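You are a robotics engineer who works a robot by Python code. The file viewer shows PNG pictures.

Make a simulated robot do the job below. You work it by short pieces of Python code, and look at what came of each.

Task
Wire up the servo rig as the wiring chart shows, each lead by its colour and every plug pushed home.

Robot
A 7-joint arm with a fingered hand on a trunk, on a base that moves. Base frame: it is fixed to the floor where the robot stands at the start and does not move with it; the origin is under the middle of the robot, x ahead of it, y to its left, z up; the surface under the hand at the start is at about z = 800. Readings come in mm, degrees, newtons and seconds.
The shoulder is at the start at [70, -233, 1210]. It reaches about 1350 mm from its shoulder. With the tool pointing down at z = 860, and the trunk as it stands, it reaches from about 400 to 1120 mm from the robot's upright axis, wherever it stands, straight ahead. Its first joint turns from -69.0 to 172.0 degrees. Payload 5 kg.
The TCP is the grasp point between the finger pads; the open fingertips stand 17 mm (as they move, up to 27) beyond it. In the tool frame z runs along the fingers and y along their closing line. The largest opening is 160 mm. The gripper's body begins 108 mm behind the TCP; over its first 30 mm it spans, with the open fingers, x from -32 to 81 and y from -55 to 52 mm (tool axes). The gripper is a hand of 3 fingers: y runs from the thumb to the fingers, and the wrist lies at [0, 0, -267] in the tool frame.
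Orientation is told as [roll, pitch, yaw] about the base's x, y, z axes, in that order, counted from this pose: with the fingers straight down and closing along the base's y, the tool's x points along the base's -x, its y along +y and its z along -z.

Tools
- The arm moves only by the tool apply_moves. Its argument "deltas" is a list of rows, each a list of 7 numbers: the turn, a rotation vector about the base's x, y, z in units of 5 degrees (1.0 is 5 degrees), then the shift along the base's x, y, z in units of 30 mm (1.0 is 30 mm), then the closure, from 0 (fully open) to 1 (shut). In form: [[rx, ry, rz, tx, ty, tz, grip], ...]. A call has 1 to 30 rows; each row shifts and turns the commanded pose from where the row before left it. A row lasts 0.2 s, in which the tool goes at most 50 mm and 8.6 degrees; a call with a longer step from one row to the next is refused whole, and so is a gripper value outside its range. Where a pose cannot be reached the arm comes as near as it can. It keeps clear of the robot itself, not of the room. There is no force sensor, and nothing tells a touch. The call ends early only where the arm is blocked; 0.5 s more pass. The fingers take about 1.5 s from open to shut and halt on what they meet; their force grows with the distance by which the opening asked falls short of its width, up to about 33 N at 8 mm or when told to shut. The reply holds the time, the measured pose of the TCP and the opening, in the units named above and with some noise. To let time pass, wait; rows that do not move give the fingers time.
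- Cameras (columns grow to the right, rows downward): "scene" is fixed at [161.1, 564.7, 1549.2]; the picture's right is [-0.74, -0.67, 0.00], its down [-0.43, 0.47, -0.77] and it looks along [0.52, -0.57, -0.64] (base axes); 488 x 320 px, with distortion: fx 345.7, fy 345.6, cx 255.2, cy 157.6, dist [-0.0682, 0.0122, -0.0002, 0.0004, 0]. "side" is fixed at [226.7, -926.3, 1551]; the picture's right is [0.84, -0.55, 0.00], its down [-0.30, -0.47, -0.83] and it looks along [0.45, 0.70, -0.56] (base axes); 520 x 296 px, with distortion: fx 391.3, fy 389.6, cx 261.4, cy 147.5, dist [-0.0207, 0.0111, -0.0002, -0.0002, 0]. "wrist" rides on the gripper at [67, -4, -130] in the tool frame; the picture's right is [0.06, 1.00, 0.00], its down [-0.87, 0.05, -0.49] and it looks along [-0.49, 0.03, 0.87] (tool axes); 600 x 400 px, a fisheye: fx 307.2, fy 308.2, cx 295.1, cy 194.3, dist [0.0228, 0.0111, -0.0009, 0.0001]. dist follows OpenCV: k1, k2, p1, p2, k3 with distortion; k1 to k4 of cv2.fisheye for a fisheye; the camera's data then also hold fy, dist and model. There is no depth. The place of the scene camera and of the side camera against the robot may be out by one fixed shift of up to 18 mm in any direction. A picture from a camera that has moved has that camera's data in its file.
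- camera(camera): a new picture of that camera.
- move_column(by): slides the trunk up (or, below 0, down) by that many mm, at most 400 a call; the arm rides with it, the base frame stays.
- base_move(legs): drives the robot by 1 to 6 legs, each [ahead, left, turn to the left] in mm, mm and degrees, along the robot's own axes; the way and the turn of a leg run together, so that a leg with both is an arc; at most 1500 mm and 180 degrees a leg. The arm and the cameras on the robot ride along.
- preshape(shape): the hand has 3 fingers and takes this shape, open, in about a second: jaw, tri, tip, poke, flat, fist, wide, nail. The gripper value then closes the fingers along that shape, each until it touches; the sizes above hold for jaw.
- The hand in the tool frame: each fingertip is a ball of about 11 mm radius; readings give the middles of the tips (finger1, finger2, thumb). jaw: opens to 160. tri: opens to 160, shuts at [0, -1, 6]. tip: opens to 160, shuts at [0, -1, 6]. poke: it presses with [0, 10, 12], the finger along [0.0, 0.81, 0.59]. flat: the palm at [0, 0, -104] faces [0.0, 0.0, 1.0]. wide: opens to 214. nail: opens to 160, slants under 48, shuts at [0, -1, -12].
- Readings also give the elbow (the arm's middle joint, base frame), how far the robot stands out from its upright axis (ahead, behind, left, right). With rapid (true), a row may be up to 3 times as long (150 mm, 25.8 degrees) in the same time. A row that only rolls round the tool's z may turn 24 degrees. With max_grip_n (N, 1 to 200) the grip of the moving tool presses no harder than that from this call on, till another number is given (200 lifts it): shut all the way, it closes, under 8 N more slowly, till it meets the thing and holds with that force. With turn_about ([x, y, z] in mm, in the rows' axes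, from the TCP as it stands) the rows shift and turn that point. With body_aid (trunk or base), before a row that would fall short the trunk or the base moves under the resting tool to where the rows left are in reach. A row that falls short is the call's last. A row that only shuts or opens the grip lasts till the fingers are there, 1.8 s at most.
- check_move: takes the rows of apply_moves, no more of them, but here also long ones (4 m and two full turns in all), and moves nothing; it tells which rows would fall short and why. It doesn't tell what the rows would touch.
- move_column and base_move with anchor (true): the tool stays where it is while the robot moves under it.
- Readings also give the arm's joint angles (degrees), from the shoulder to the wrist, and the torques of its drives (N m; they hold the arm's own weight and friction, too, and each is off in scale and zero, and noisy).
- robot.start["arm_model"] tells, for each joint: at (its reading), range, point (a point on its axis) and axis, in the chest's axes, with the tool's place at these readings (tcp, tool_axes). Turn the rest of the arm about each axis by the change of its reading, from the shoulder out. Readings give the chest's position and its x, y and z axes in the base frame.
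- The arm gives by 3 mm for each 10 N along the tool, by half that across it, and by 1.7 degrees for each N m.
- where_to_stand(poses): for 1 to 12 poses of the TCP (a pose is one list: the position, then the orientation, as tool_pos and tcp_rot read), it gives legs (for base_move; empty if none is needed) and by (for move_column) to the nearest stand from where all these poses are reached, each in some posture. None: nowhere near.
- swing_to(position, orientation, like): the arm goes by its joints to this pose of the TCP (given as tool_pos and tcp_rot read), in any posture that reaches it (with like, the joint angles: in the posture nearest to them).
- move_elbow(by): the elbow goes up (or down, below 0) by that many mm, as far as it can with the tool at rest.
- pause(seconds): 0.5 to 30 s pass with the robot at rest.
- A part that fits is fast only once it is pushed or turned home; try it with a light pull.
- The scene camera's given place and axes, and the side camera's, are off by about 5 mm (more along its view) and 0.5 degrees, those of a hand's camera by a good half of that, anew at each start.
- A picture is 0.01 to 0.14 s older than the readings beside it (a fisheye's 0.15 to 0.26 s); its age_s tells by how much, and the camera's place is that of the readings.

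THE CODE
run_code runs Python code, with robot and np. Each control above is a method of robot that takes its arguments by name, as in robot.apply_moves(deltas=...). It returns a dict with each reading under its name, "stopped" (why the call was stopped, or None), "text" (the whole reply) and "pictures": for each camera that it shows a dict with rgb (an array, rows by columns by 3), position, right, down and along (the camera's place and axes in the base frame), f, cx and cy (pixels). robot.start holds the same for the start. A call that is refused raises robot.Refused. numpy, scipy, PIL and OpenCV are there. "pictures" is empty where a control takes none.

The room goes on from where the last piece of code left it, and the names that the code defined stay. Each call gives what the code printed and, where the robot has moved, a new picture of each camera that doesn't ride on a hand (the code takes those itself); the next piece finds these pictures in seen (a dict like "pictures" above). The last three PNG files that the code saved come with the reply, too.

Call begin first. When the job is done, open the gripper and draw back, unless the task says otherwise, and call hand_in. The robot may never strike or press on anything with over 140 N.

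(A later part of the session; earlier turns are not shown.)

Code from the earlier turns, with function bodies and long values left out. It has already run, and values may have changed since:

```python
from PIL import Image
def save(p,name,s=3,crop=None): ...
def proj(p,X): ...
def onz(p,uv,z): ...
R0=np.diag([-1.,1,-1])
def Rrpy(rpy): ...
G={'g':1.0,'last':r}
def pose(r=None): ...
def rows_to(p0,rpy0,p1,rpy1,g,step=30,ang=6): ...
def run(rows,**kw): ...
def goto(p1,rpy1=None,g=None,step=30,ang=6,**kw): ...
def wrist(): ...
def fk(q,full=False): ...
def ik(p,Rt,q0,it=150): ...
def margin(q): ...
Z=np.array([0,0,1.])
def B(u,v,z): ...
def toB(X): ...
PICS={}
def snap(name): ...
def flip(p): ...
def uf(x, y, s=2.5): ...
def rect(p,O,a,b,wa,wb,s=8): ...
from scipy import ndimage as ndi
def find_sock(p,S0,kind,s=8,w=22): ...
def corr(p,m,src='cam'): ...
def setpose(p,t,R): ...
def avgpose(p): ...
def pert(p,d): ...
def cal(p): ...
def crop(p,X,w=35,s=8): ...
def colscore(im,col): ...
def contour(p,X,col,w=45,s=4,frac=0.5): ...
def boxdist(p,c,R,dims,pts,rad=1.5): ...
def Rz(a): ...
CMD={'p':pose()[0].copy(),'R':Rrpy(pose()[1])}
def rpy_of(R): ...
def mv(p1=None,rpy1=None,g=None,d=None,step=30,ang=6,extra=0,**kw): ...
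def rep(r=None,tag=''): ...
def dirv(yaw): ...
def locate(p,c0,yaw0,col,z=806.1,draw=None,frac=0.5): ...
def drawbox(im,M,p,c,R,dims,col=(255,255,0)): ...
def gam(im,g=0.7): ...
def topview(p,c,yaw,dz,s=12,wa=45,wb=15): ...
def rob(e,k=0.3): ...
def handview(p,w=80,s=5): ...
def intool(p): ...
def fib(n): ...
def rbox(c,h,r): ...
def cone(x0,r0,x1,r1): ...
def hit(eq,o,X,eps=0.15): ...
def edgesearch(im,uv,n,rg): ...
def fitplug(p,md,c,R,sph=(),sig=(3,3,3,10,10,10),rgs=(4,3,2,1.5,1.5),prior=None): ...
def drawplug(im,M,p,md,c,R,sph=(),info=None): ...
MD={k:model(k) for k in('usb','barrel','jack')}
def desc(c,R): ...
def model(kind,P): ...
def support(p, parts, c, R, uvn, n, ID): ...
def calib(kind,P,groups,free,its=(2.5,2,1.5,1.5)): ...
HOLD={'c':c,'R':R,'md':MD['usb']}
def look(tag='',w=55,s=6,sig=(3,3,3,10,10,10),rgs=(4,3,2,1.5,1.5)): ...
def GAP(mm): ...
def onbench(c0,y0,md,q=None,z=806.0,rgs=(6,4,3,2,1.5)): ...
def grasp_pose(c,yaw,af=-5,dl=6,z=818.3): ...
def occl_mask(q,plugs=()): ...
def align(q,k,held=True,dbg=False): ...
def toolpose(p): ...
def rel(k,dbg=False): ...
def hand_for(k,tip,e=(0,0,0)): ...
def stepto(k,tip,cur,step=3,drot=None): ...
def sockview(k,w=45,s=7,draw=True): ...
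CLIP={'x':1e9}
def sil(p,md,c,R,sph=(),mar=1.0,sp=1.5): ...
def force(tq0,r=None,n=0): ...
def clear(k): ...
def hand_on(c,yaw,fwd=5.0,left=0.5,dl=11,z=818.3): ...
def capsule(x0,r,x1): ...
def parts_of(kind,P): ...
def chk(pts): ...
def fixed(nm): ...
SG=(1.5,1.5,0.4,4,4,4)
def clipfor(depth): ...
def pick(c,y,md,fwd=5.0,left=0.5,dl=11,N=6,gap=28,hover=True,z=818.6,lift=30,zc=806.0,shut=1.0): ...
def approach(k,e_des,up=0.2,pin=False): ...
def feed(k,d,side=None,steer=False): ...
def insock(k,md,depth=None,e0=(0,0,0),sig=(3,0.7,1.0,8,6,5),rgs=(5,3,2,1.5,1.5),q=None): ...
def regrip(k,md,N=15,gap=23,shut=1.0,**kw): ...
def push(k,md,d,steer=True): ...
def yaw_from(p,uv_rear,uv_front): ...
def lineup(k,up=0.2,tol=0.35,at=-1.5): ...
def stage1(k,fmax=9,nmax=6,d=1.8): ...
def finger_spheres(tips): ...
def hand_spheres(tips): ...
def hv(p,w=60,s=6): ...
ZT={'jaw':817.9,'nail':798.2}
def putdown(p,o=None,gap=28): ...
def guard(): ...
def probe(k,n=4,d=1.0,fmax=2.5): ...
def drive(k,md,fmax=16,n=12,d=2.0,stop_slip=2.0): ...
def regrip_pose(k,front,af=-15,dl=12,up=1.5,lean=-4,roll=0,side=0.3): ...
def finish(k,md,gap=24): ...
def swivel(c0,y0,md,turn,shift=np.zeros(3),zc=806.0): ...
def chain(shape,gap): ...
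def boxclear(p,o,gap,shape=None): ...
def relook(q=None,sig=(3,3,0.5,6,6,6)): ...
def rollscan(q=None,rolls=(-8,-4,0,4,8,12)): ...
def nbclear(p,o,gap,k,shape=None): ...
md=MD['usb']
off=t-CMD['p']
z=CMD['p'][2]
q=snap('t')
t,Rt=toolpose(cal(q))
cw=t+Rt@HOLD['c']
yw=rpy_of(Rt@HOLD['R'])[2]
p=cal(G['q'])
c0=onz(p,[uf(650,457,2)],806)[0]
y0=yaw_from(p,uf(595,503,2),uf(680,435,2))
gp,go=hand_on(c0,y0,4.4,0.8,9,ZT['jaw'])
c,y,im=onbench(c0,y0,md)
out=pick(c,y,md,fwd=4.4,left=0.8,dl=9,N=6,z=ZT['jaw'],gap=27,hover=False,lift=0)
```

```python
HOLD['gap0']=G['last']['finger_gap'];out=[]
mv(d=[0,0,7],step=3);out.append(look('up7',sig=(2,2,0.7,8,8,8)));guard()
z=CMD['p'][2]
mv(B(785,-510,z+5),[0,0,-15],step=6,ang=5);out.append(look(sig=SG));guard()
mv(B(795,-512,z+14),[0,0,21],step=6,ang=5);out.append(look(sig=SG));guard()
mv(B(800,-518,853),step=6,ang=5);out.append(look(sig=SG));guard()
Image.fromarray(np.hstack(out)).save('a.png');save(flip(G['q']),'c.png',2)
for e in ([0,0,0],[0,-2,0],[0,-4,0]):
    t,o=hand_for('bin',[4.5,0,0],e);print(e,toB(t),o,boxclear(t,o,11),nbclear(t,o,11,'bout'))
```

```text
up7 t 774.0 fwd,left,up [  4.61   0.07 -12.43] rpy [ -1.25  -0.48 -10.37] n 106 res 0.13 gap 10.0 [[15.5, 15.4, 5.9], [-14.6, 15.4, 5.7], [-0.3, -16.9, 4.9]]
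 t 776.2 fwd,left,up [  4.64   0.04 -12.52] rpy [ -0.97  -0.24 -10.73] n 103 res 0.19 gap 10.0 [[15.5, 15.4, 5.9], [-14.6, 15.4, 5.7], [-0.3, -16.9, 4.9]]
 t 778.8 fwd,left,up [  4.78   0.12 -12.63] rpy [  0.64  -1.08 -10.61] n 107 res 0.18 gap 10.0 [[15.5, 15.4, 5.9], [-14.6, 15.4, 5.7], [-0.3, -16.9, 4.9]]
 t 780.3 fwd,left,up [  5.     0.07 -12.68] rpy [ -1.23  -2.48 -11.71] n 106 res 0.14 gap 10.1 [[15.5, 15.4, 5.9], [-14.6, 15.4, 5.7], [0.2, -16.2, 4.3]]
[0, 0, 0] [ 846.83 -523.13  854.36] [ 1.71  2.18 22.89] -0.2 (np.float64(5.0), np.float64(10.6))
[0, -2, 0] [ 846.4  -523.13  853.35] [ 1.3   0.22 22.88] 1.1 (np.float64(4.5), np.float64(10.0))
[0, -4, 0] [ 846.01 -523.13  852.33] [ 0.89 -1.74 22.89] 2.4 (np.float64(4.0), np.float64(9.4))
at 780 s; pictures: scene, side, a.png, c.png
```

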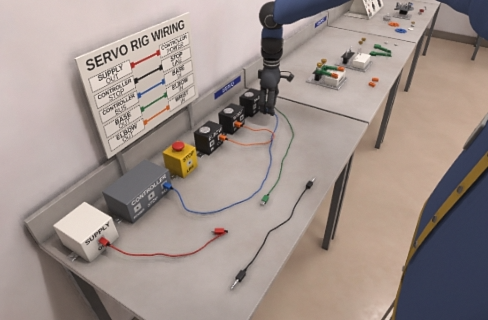

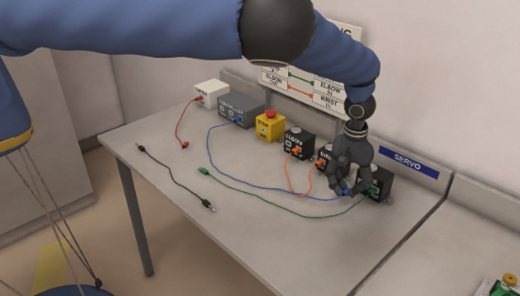

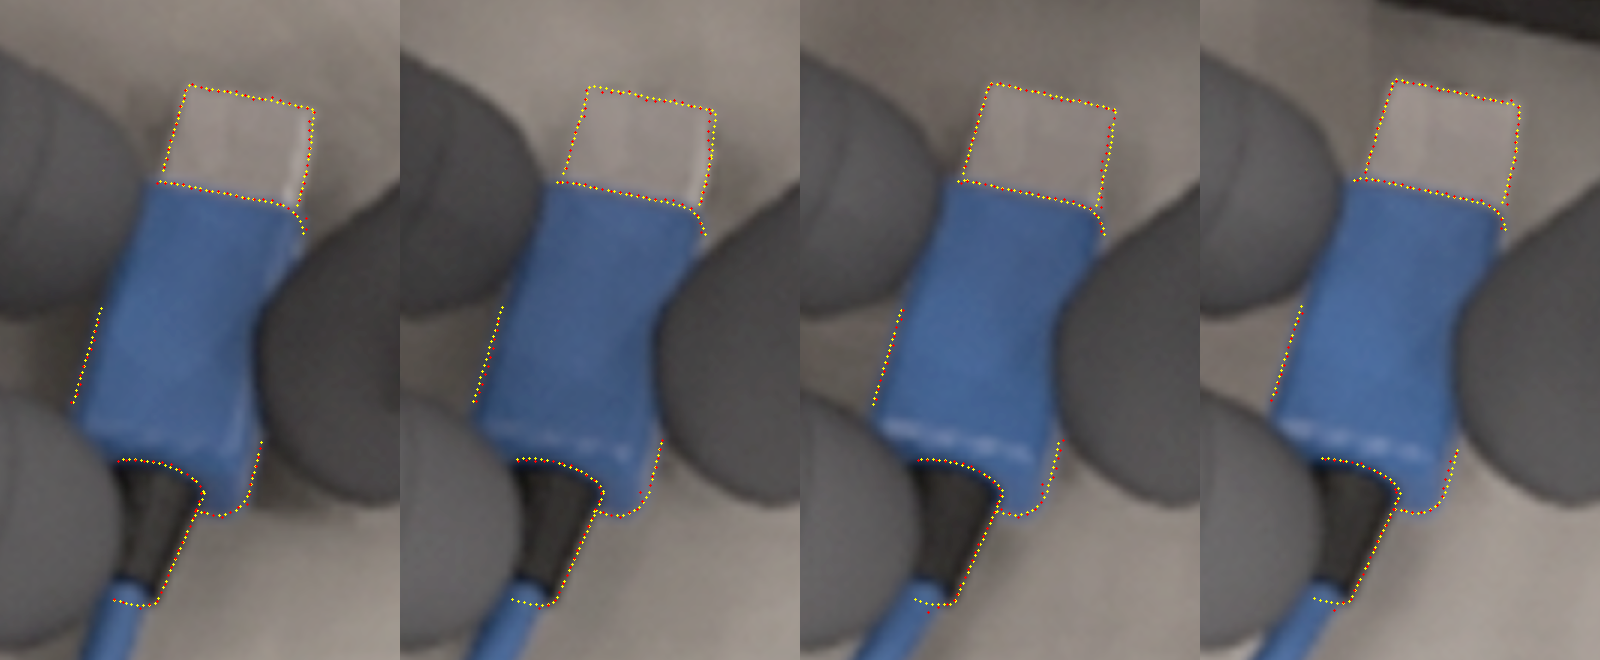

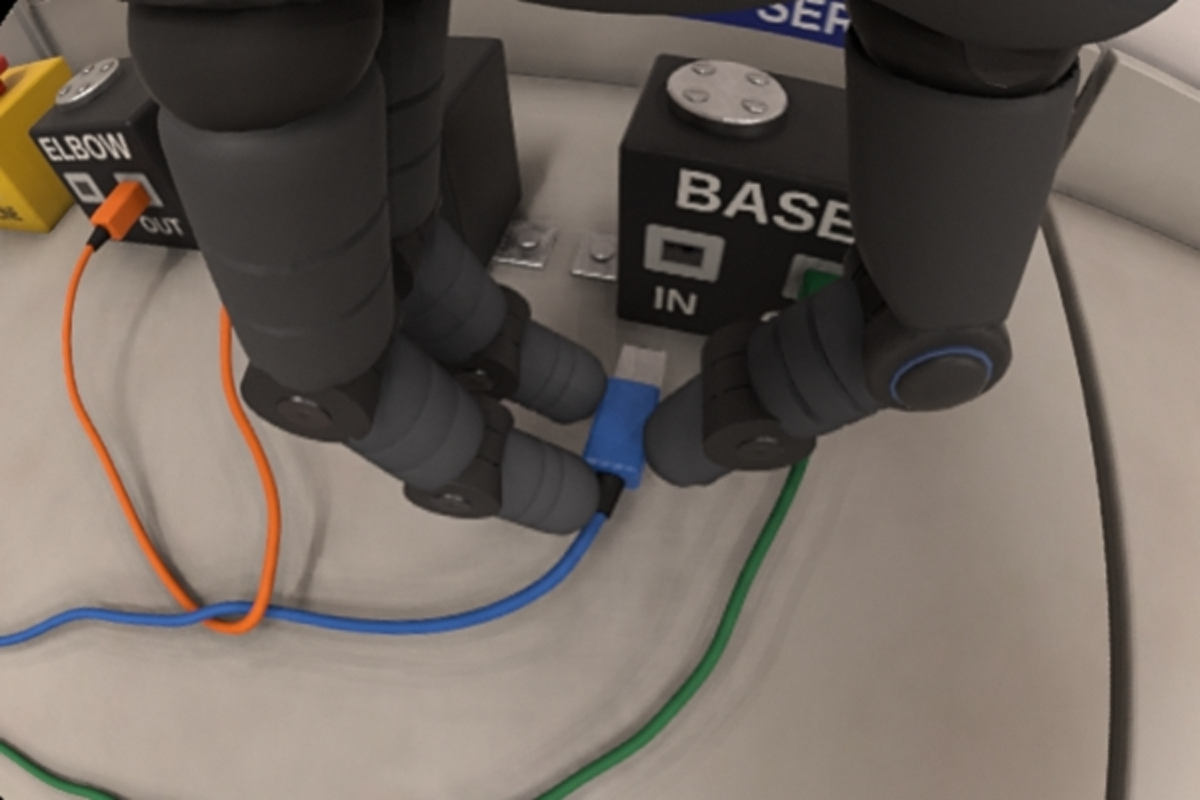

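```python
out=approach('bin',[0,-3.5,-1],up=0.1);guard()
out.append(lineup('bin',up=0.1)[:630])
Image.fromarray(np.hstack(out)).save('a.png')
t,o=hand_for('bin',[4.5,0,0],G['e']);print(toB(t),o,boxclear(t,o,11),nbclear(t,o,11,'bout'))
```

```text
t 781.3 fwd,left,up [  5.31  -0.04 -12.71] rpy [ -2.82  -5.62 -13.05] n 101 res 0.16 gap 10.0 [[14.8, 13.8, 5.6], [-14.6, 15.4, 5.7], [0.2, -16.2, 4.3]]
hand [ 827.97 -523.03  852.95] [ 3.22  1.43 23.43]
 t 783.1 fwd,left,up [  6.35   0.14 -12.68] rpy [ -2.15  -3.13 -14.64] n 41 res 0.2 gap 8.5 [[15.0, 11.7, 4.8], [-14.6, 15.4, 5.7], [-0.1, -14.8, 3.9]]
   tip(fwd,left,up) [-12.86   0.27  -1.38] rpy [ 0.29 -1.36 -2.12] | hand-cmd [ 0.06  0.39 -0.63] al [0.27 0.28 0.69] 0.18 17139 tq [40.53, 0.16, 17.64, -7.05, 0.71, 0.58, -0.73]
 t 784.6 fwd,left,up [  6.28   0.01 -12.67] rpy [ -3.02  -1.95 -15.74] n 42 res 0.23 gap 8.5 [[15.0, 11.7, 4.8], [-14.6, 15.4, 5.7], [-0.1, -14.8, 3.9]]
   tip(fwd,left,up) [-5.31 -0.91 -0.89] rpy [-0.64 -1.28 -2.86] | hand-cmd [-0.19  0.22 -1.03] al [-0.29  0.16  0.02] 0.18 12190 tq [41.06, 0.22, 17.37, -7.86, 0.76, 0.48, -0.79]
 t 786.0 fwd,left,up [  6.26  -0.03 -12.64] rpy [ -3.61  -1.96 -16.03] n 41 res 0.17 gap 8.5 [[15.0, 11.7, 4.8], [-14.6, 15.4, 5.7], [-0.1, -14.8, 3.9]]
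   tip(fwd,left,up) [-2.47  0.43  0.7 ] rpy [-1.21 -1.26 -3.14] | hand-cmd [-0.64  0.81 -0.46] al [-0.18  0.42 -0.06] 0.18 9781 tq [41.36, 0.28, 17.38, -7.45, 0.79, 0.63, -0.81]
 t 787.5 fwd,left,up [  6.25  -0.22 -12.67] rpy [ -2.42  -1.53 -16.03] n 40 res 0.19 gap 8.1 [[15.0, 11.7, 4.8], [-14.9, 14.0, 5.5], [0.0, -15.0, 5.2]]
   tip(fwd,left,up) [-2.44  0.23  0.5 ] rpy [-0.03 -0.83 -3.12] | hand-cmd [-0.65  0.79 -0.44] al [-0.2   0.4  -0.09] 0.18 9946 tq [40.72, -0.2, 17.18, -7.24, 0.85, 0.61, -0.82]
[ 845.18 -522.18  853.82] [ 2.5   0.01 24.08] 1.3 (np.float64(5.2), np.float64(10.6))
at 788 s; pictures: scene, side, a.png
```

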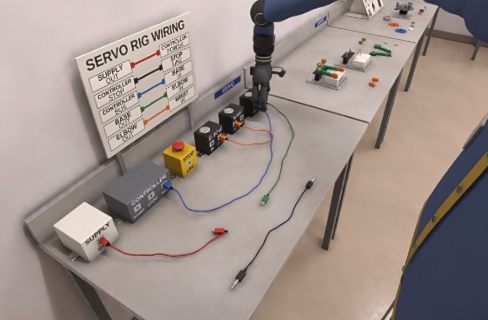

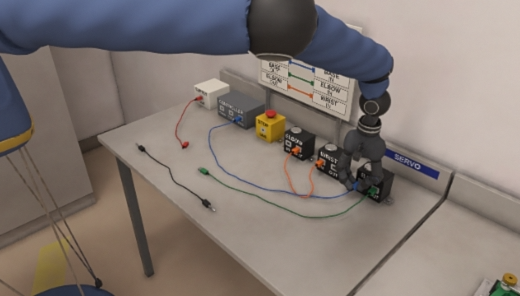

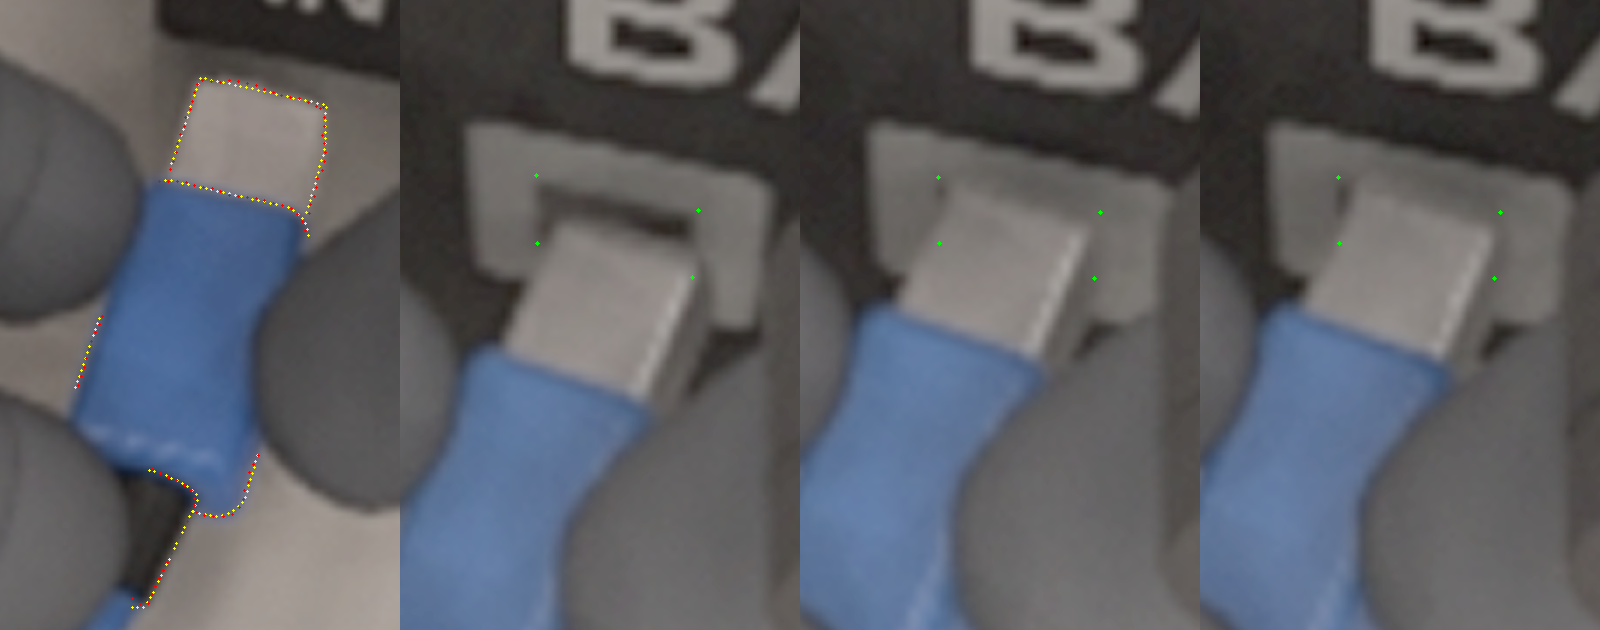

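```python
def fullscan(q=None,rolls=(-20,-10,0,10),pitches=(-14,-7,0),clip=1e9):
    q=q or G['q'];qt=intool(q);sph=finger_spheres(q['tips']);res=[];c0,R0_=HOLD['c'],HOLD['R'];CLIP['x']=clip
    for r_ in rolls:
      for p_ in pitches:
        c,R,info=fitplug(qt,HOLD['md'],c0,R0_@Rrpy([r_,p_,0]),sph,sig=(2,2,0.7,6,6,6),rgs=(4,3,2,1.5,1.2))
        X,n,ID=sil(qt,HOLD['md'],c,R,sph);d,w=edgesearch(q['rgb'].astype(np.float32),proj(qt,c+X@R.T),n,1.5);sc=(w*np.exp(-(d/0.5)**2)).mean()
        res.append((sc,c,R,info))
    res.sort(key=lambda a:-a[0]);ims=[]
    for sc,c,R,info in res[:3]:
        print(round(sc,3),*desc(c,R),info['n'],round(info['res'],2))
        im,M=hv(q,55,6);im=gam(im);drawplug(im,M,qt,HOLD['md'],c,R,sph,info);ims.append(np.ascontiguousarray(im[::-1,::-1][:,130:-130]))
    return res,ims
res,ims=fullscan()
im,M=hv(G['q'],55,6);ims.append(np.ascontiguousarray(gam(im)[::-1,::-1][:,130:-130]))
Image.fromarray(np.hstack(ims)).save('a.png');save(flip(G['q']),'c.png',2)
```

```text
0.676 fwd,left,up [  6.11  -0.52 -13.01] rpy [ -5.15 -12.44 -20.9 ] 73 0.15
0.66 fwd,left,up [  6.1   -0.52 -12.96] rpy [ -5.18 -12.02 -20.8 ] 73 0.16
0.652 fwd,left,up [  6.08  -0.53 -12.9 ] rpy [ -5.16 -11.72 -20.73] 74 0.17
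at 788 s; pictures: a.png, c.png
```

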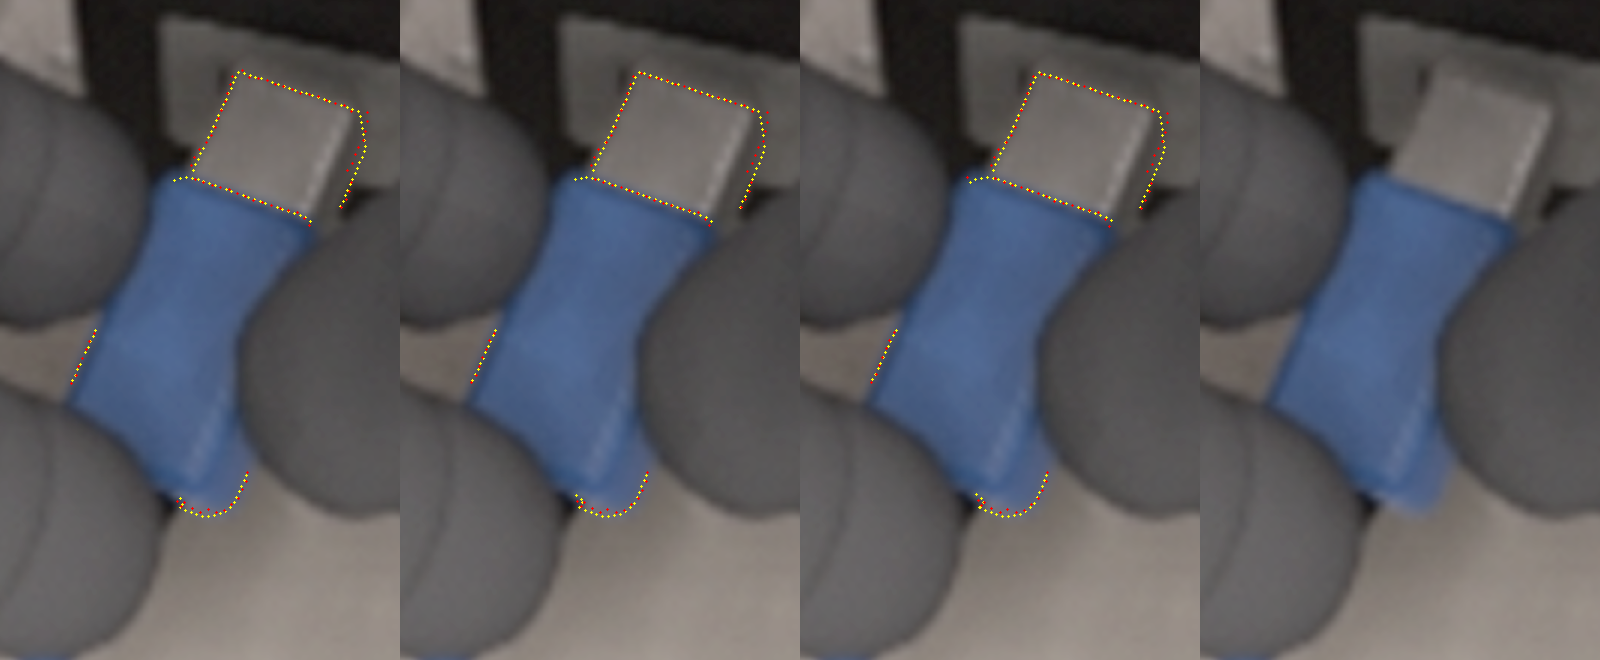

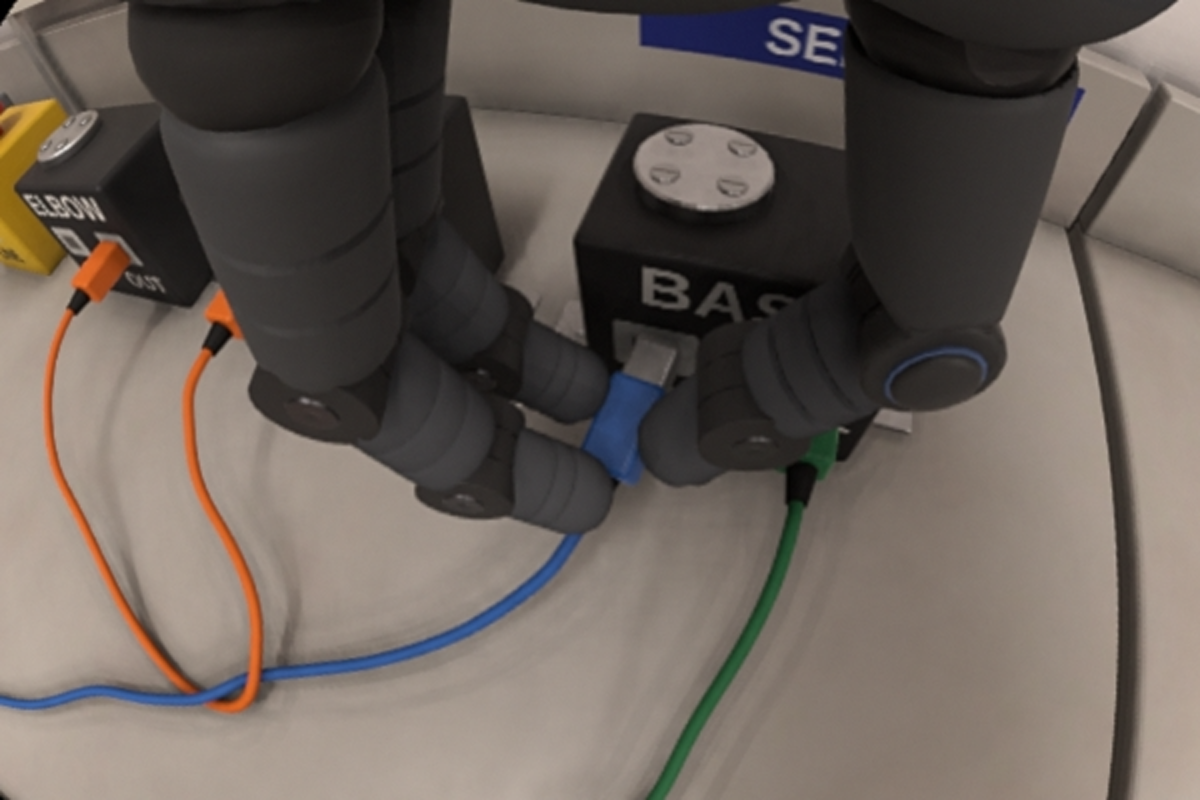

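```python
HOLD['c'],HOLD['R']=res[0][1],res[0][2];CLIP['x']=1e9
p0=CMD['p'];o0=rpy_of(CMD['R']);z=ZT['jaw']
pts=[(B(812,-517,850),[0,0,18]),(B(785,-500,828),[0,0,0]),(B(778,-497,z+3),[0,0,-10])]
rows=[]
for p1,o1 in pts: rows+=rows_to(p0,o0,p1,o1,G['g'],14,7);p0,o0=p1,o1
run(rows);CMD['p']=p0;CMD['R']=Rrpy(o0)
out=[look('down',sig=(2,2,0.7,8,8,8))]
mv(g=GAP(25));mv(d=[0,0,25],step=8);mv(rpy1=[0,0,-45],ang=8)
q=snap('t');G['q']=q;save(flip(q),'c.png',2);Image.fromarray(np.hstack(out)).save('a.png')
```

```text
down t 789.9 fwd,left,up [  7.44  -1.13 -12.92] rpy [  4.25  -8.93 -20.52] n 77 res 0.13 gap 7.3 [[15.0, 12.2, 5.8], [-14.7, 12.5, 6.2], [-0.4, -15.8, 4.5]]
at 794 s; pictures: scene, side, c.png, a.png
```

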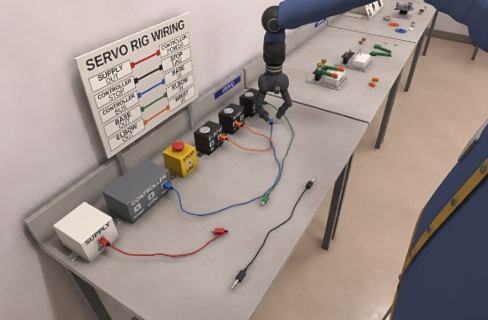

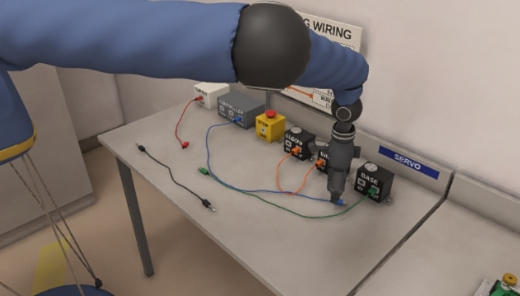

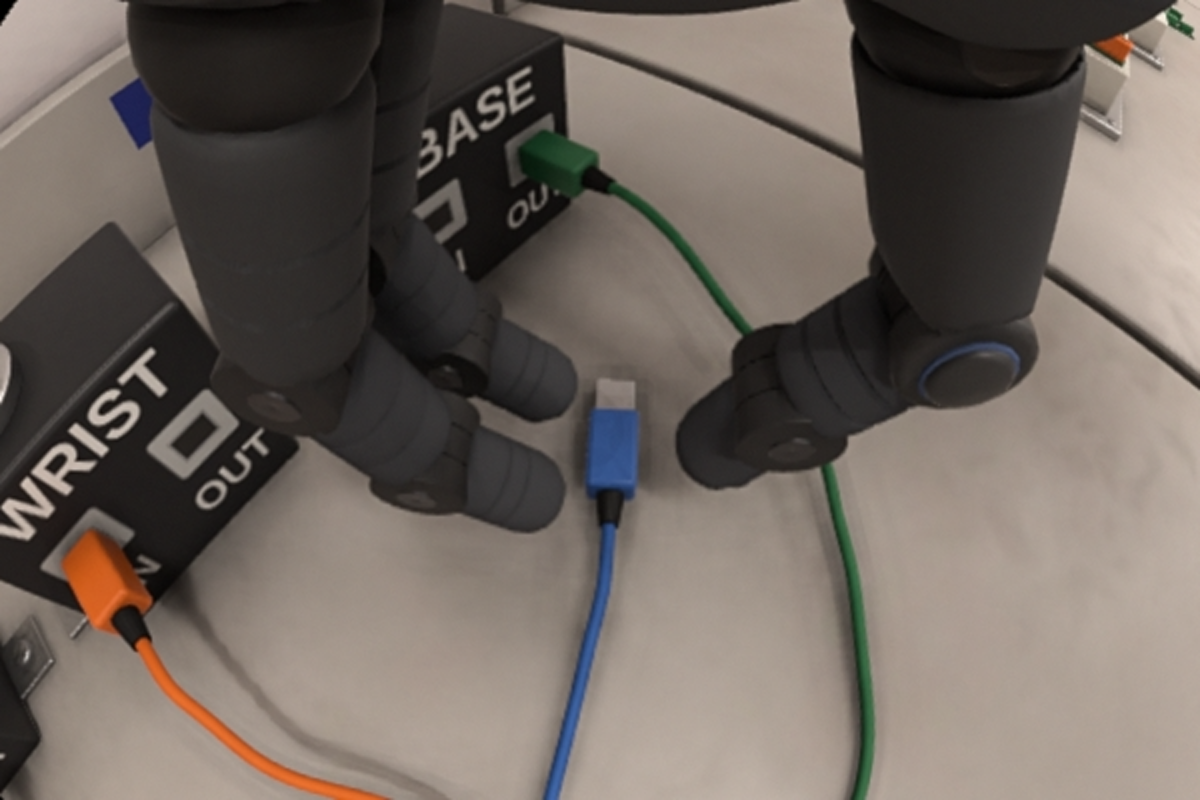

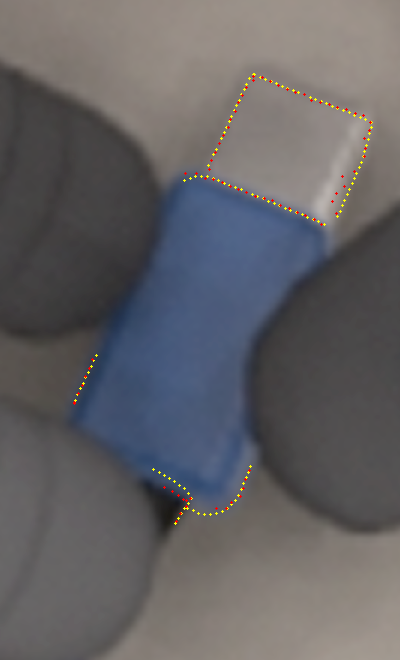

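```python
p=cal(G['q']);c0=onz(p,[uf(612,452,2)],806)[0];y0=yaw_from(p,uf(610,520,2),uf(616,385,2))
cb,yb,im=onbench(c0,y0,md,G['q'])
def colmap(rgb,col):
    a=rgb.astype(np.float32)+5;r,g,b=a[...,0],a[...,1],a[...,2]
    return {'green':(g-r)/(g+r),'blue':(b-r)/(b+r),'orange':(r-b)/(r+b)-0.12,'red':(r-g)/(r+g)-0.06}[col]
def trace(ps,col,start,dir0,n,step=8,zs=np.arange(801,826,0.5)):
    ms=[ndi.gaussian_filter(colmap(p['rgb'],col),1.2) for p in ps];pts=[];x=np.array(start,float);d=np.array(dir0,float)
    for i in range(n):
        nn=np.array([-d[1],d[0],0]);ls=np.arange(-8,8.01,0.25);L,Zs=np.meshgrid(ls,zs);P=x*[1,1,0]+L[...,None]*nn+Zs[...,None]*Z;sc=0
        for p,m in zip(ps,ms):
            for a in (-2,0,2):
                uv=proj(p,(P+d*a).reshape(-1,3));sc=sc+ndi.map_coordinates(m,[uv[:,1],uv[:,0]],order=3)
        j=sc.argmax();x1=P.reshape(-1,3)[j];pts.append(x1)
        if i: d=x1-pts[-2];d[2]=0;d/=np.linalg.norm(d)
        x=x1+d*step
    return np.array(pts)
ps=[]
for i,(u,v) in enumerate([(705,-485),(690,-515),(670,-520)]):
    mv(B(u,v,865),[0,0,-30],GAP(80),ang=8);ps.append(cal(snap('gc%d'%i)))
    if i==1: save(flip(PICS['gc1']),'c.png',2)
cab=trace(ps,'green',B(686,-495,802),dirv(-38),10)
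print(toB(cab).round(1));print([round(np.degrees(np.arctan2(*(b-a)[1::-1])),1) for a,b in zip(cab[:-2],cab[2:])])
```

```text
bench plug [ 786.36 -504.97  805.96] [ -0.02   0.39 -44.28] n 146 res 0.25
[[ 687.9 -493.4  803.5]
 [ 693.1 -499.4  804. ]
 [ 698.3 -505.5  804.5]
 [ 703.4 -511.7  806.5]
 [ 709.  -517.5  808. ]
 [ 714.9 -522.8  809. ]
 [ 720.9 -528.2  810.5]
 [ 726.6 -533.8  813. ]
 [ 732.7 -538.9  815.5]
 [ 739.5 -543.4  816.5]]
[np.float64(-38.0), np.float64(-38.9), np.float64(-37.1), np.float64(-32.6), np.float64(-30.9), np.float64(-31.8), np.float64(-30.9), np.float64(-25.5)]
at 798 s; pictures: scene, side, c.png
```

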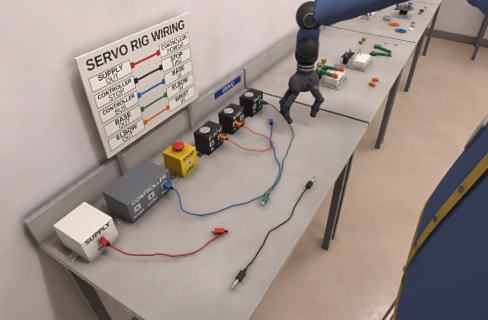

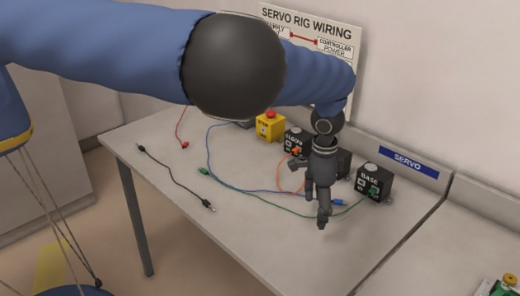

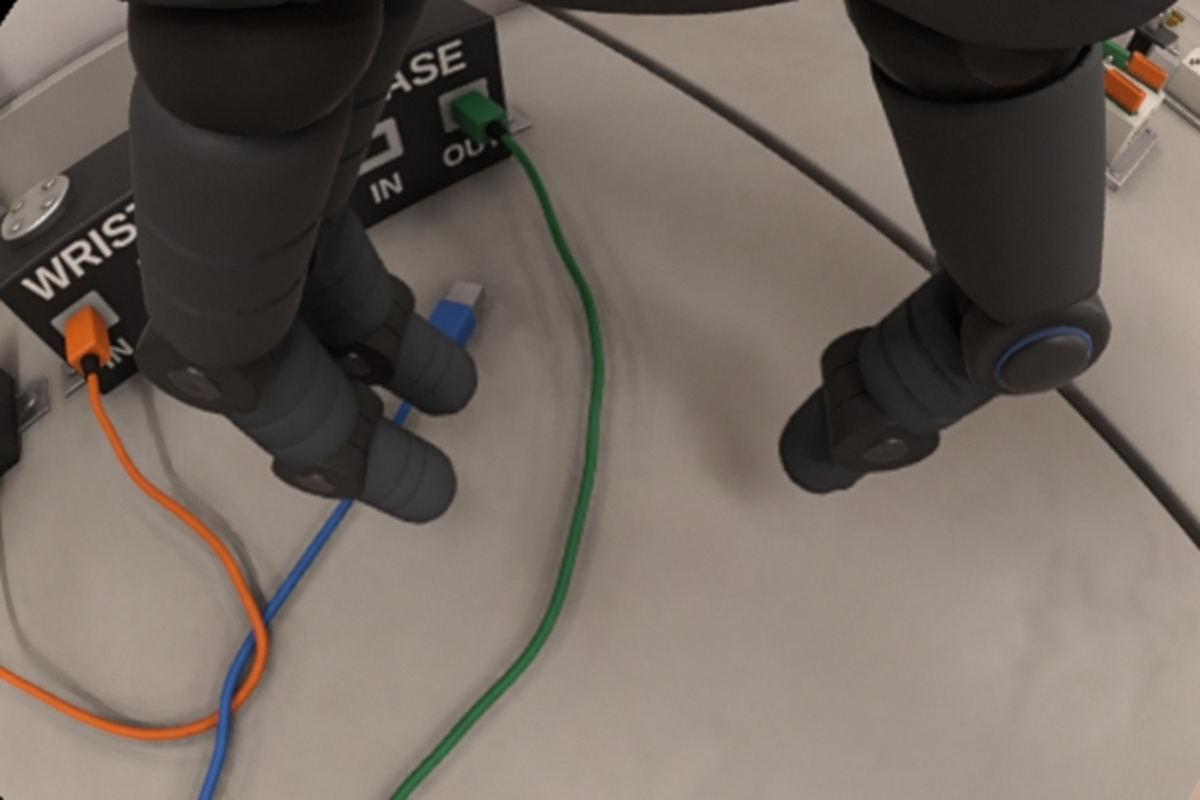

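```python
HOLD['gap0']=None
gp,go=hand_on(cb,yb,12.5,-2.3,14,ZT['jaw']);print(boxclear(gp,go,26))
mv(gp+[0,0,40],go,GAP(26),ang=8)
out=pick(cb,yb,md,fwd=12.5,left=-2.3,dl=14,N=8,z=ZT['jaw']-0.3,gap=26,lift=0,shut=GAP(5.5))
mv(d=[0,0,8],step=4);out.append(look('up8',sig=(2,2,0.7,8,8,8)))
def hand_at(c,yaw,e=(0,0)):
    R=Rz(yaw)@Rrpy([e[0],e[1],0]);Rt=R@HOLD['R'].T;return c-Rt@HOLD['c'],rpy_of(Rt@R0)
t,o=hand_at(B(706,-514.5,820),-40);o=[0,0,o[2]]
mv(t,o,step=15);out.append(look('over',sig=SG))
Image.fromarray(np.hstack(out)).save('a.png');save(flip(G['q']),'c.png',2)
t,Rt=toolpose(cal(G['q']));print(toB(t+Rt@HOLD['c']),rpy_of(Rt@HOLD['R']),toB(t-CMD['p']))
```

```text
31.4
bench plug [ 786.18 -504.69  805.92] [  0.24   0.71 -44.19] n 145 res 0.19
bench plug [ 786.42 -504.88  805.91] [  0.45   0.67 -44.07] n 151 res 0.15
bench plug [ 787.01 -505.    806.  ] [  0.32   0.18 -44.14] n 158 res 0.15
before closing fwd,left,up [ 12.81  -2.36 -12.52] rpy [  0.1    0.1  -14.13] z 818.5
closed t 806.0 fwd,left,up [ 13.72  -1.21 -12.49] rpy [ -2.8    0.26 -16.3 ] n 109 res 0.16 gap 10.2 [[15.7, 13.8, 4.6], [-15.8, 16.2, 5.3], [-0.1, -14.8, 4.2]]
up8 t 807.2 fwd,left,up [ 13.73  -1.26 -12.69] rpy [ -5.48   0.78 -16.55] n 112 res 0.15 gap 10.2 [[15.7, 13.8, 4.6], [-15.8, 16.2, 5.3], [-0.1, -14.8, 4.2]]
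over t 809.7 fwd,left,up [ 13.83  -1.33 -12.78] rpy [ -6.28   0.4  -16.3 ] n 110 res 0.17 gap 10.2 [[15.7, 13.8, 4.6], [-15.8, 16.2, 5.3], [-0.1, -14.8, 4.2]]
[ 707.34 -515.23  820.57] [ -6.28   0.02 -39.68] [2.26 0.04 1.06]
at 810 s; pictures: scene, side, a.png, c.png
```

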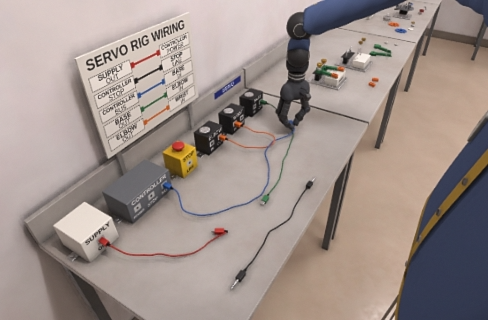

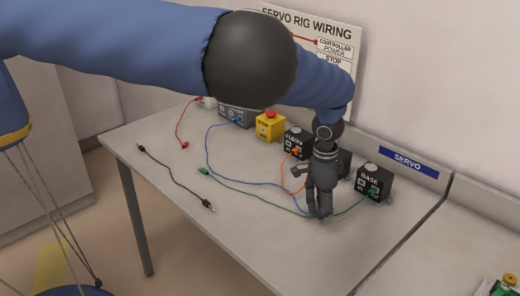

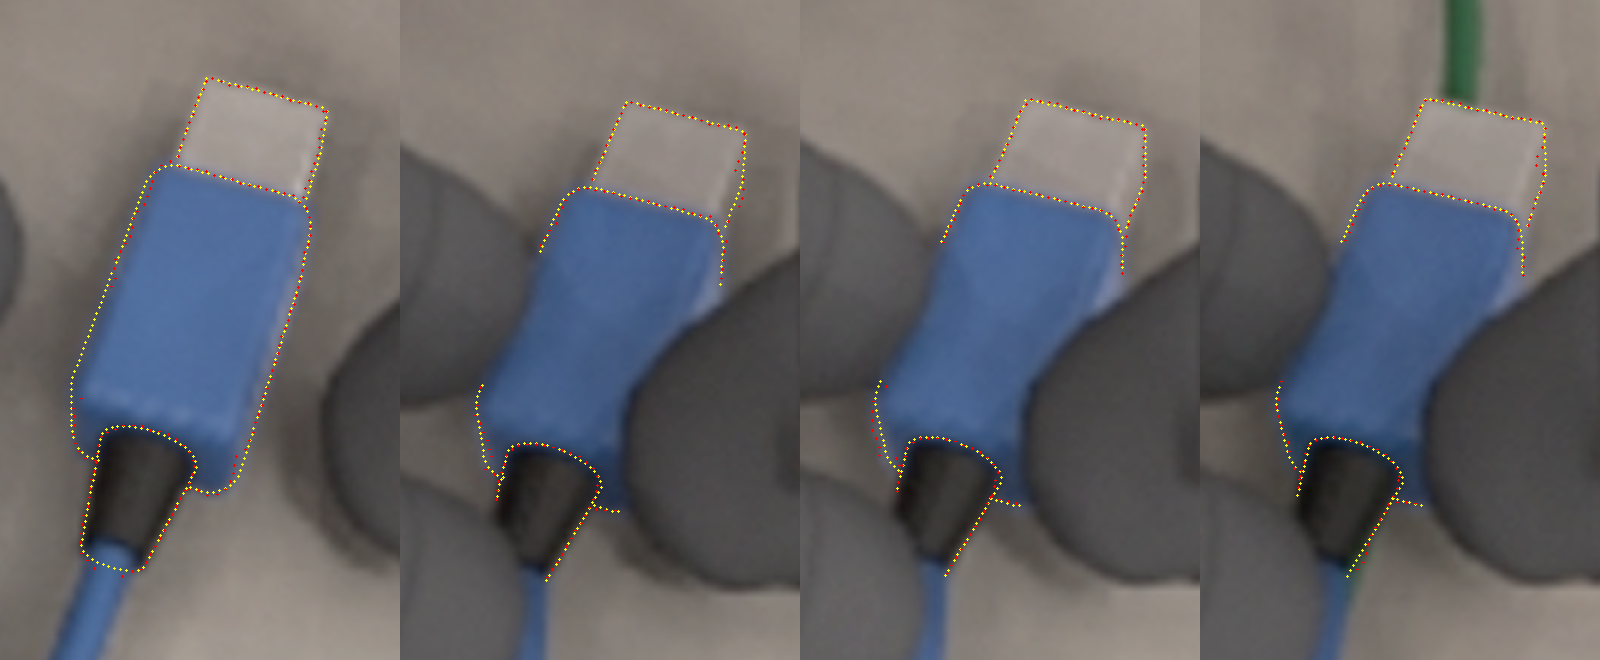

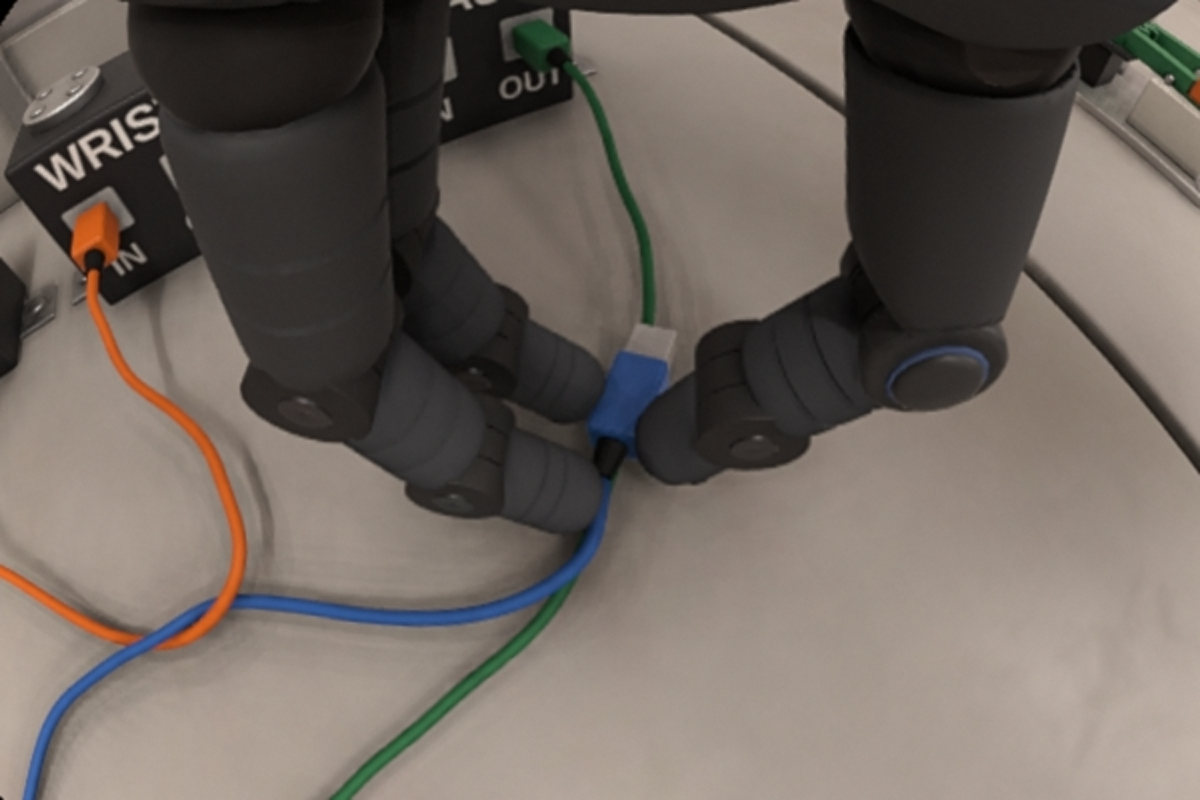

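```python
p=cal(G['q']);m=ndi.gaussian_filter(colmap(p['rgb'],'green'),1.0);nn=dirv(50)
for x in cab[-3:]:
    ls=np.arange(-4,4.01,0.1);uv=proj(p,x+ls[:,None]*nn);print(toB(x),ls[ndi.map_coordinates(m,[uv[:,1],uv[:,0]],order=3).argmax()].round(1))
mv(d=-nn*1.0+[0,0,-10.0],step=4);out=[look('on',sig=SG)];t,Rt=toolpose(cal(G['q']));print(toB(t+Rt@HOLD['c']),t[2])
mv(g=GAP(5.5),max_grip_n=2.5)
for dz in (-2.0,-1.8):
    mv(d=[0,0,dz],step=2);look('slide',sig=(1.5,1.5,2,6,6,6));out.append(look('slide',sig=(1.5,1.5,2,6,6,6)));t,Rt=toolpose(cal(G['q']));print(toB(t+Rt@HOLD['c']),t[2])
Image.fromarray(np.hstack(out)).save('a.png');save(flip(G['q']),'c.png',2)
```

```text
[ 726.63 -533.75  813.  ] -4.0
[ 732.74 -538.94  815.5 ] 0.8
[ 739.49 -543.35  816.5 ] 0.7
on t 811.5 fwd,left,up [ 13.96  -1.27 -12.58] rpy [ -5.49  -0.51 -16.03] n 112 res 0.15 gap 10.2 [[15.7, 13.8, 4.6], [-15.8, 16.2, 5.3], [-0.1, -14.8, 4.2]]
[ 704.52 -516.01  810.04] 822.5289624474974
slide t 813.4 fwd,left,up [ 13.35  -2.   -11.4 ] rpy [ -0.01  -0.63 -14.88] n 120 res 0.14 gap 9.7 [[14.7, 14.8, 6.1], [-15.0, 15.1, 5.9], [-0.5, -16.4, 5.5]]
slide t 813.9 fwd,left,up [ 13.23  -2.03 -11.02] rpy [  0.53  -0.47 -14.66] n 122 res 0.15 gap 9.7 [[14.7, 14.8, 6.1], [-15.0, 15.1, 5.9], [-0.5, -16.4, 5.5]]
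[ 703.65 -516.28  809.52] 820.4457530000553
slide t 815.7 fwd,left,up [ 13.52  -2.06 -11.37] rpy [ -1.5   -0.88 -14.45] n 119 res 0.15 gap 9.8 [[14.7, 14.8, 6.1], [-15.0, 15.1, 5.9], [-0.5, -16.4, 5.5]]
slide t 817.1 fwd,left,up [ 13.61  -2.12 -11.46] rpy [ -1.5   -1.15 -14.48] n 118 res 0.15 gap 9.8 [[14.7, 14.8, 6.1], [-15.0, 15.1, 5.9], [-0.5, -16.4, 5.5]]
[ 703.29 -515.08  807.41] 818.8057840358771
at 818 s; pictures: scene, side, a.png, c.png
```

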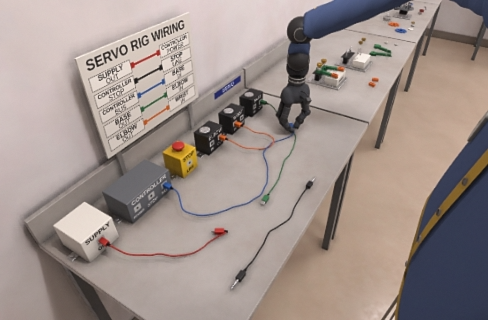

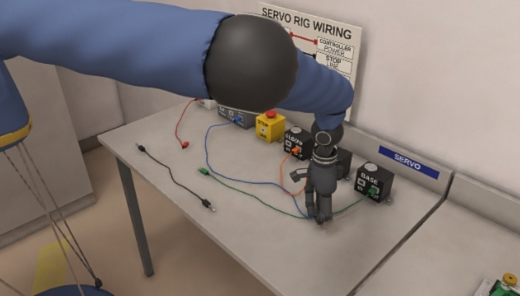

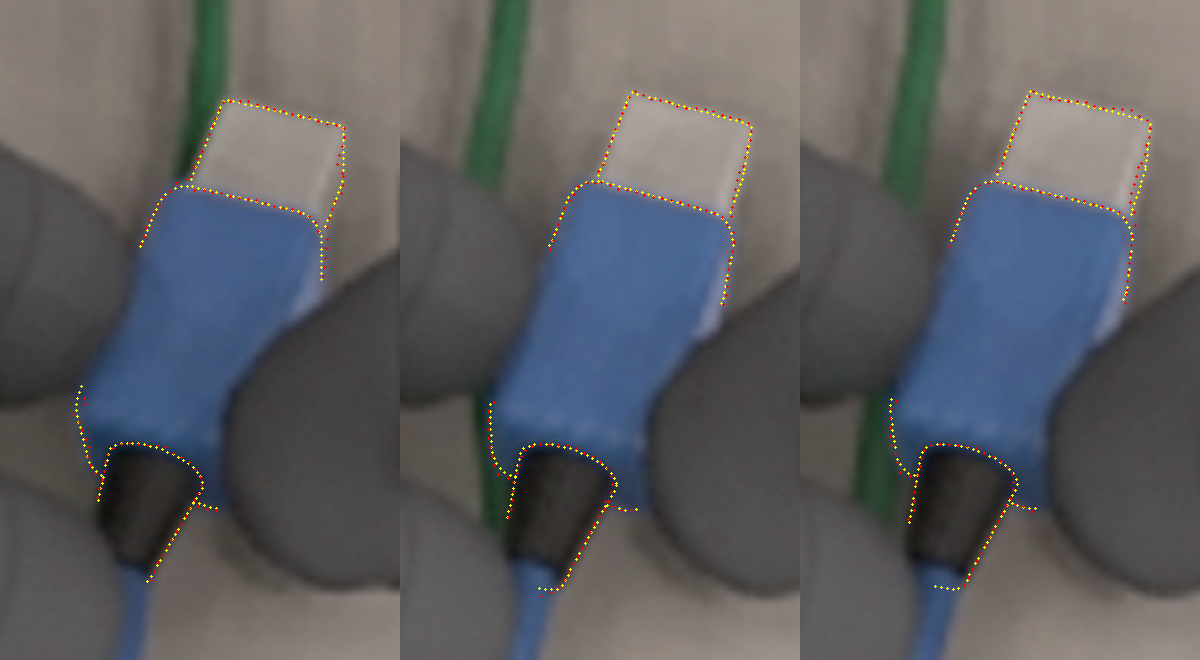

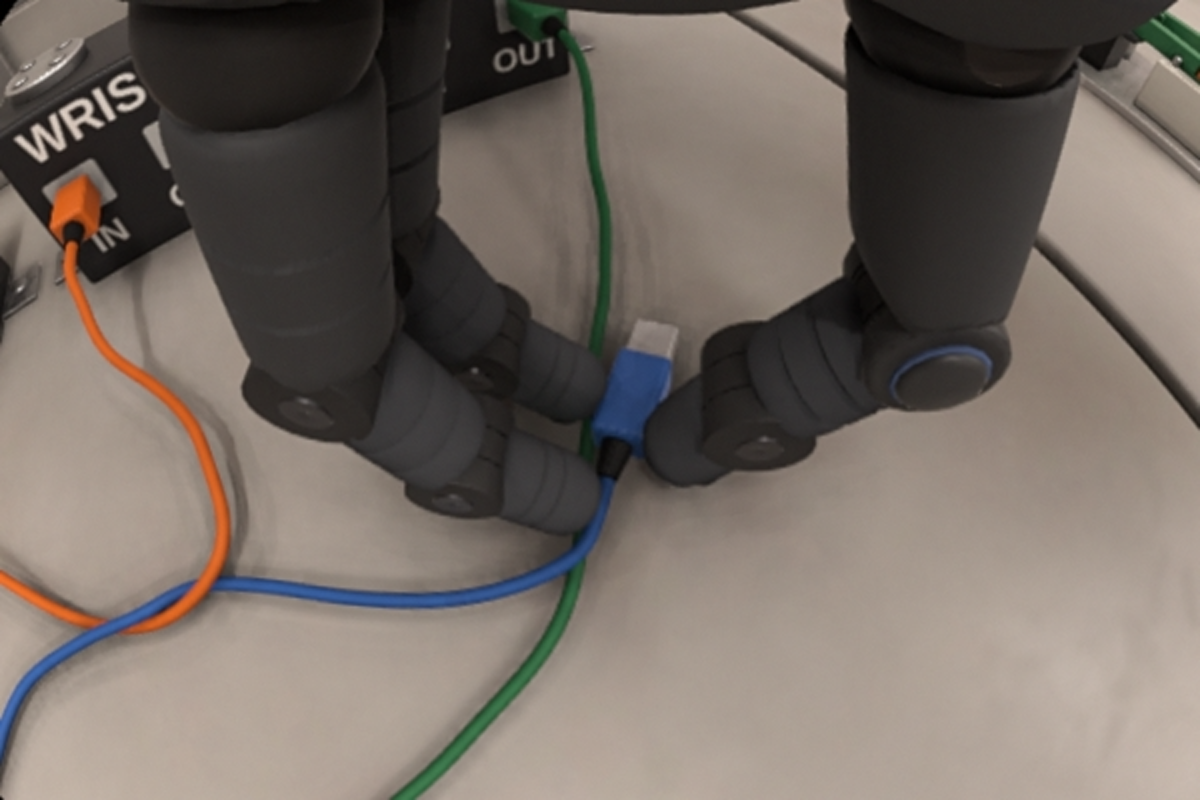

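```python
def under(col,zf,xs=(-34,-30,-26,-22,-18,-14,-10,-6,0,6,12,18,24,30,36,42,48)):
    q=G['q'];p=cal(q);t,Rt=toolpose(p);c=t+Rt@HOLD['c'];yw=rpy_of(Rt@HOLD['R'])[2];m=ndi.gaussian_filter(colmap(p['rgb'],col),1.0);o=[]
    for x in xs:
        ls=np.arange(-14,14.01,0.1);P=c+dirv(yw)*x+ls[:,None]*dirv(yw+90);P[:,2]=zf(P[len(ls)//2]);uv=proj(p,P);v=ndi.map_coordinates(m,[uv[:,1],uv[:,0]],order=1)
        w=v>0.08;
        if w.sum()>15: o.append((x,round(ls[w].mean(),1),round(w.sum()*0.1,1)))
    print('plug',toB(c),round(yw,1),'hand z',t[2].round(1),'cable (fwd,left,width)',[tuple(map(float,a)) for a in o]);return c,yw,o
zf=lambda P:np.interp(toB(P)[0],toB(cab)[:,0],cab[:,2]-0.5)
mv(g=GAP(5.5),max_grip_n=5)
mv(d=[0,0,8],step=4);out=[look('up',sig=SG)];c,yw,o=under('green',zf)
Image.fromarray(np.hstack(out)).save('a.png');save(flip(G['q']),'c.png',2)
```

```text
up t 824.5 fwd,left,up [ 13.69  -1.91 -11.58] rpy [ -8.35  -0.51 -15.02] n 115 res 0.17 gap 9.8 [[14.8, 14.2, 5.5], [-15.1, 16.5, 6.1], [0.3, -14.9, 4.1]]
plug [ 704.43 -517.09  814.64] -38.5 hand z 826.1 cable (fwd,left,width) [(-34.0, -0.2, 4.9), (-30.0, -1.1, 2.9), (-26.0, -1.0, 2.1), (-22.0, -0.4, 2.3), (-18.0, 0.8, 3.1), (-6.0, 3.0, 14.0), (0.0, 3.6, 14.1), (6.0, 2.3, 14.9), (12.0, 1.8, 16.7), (18.0, 3.2, 17.1), (24.0, 10.8, 3.8), (30.0, 11.6, 4.0), (36.0, 12.5, 3.0)]
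at 824 s; pictures: scene, side, a.png, c.png
```

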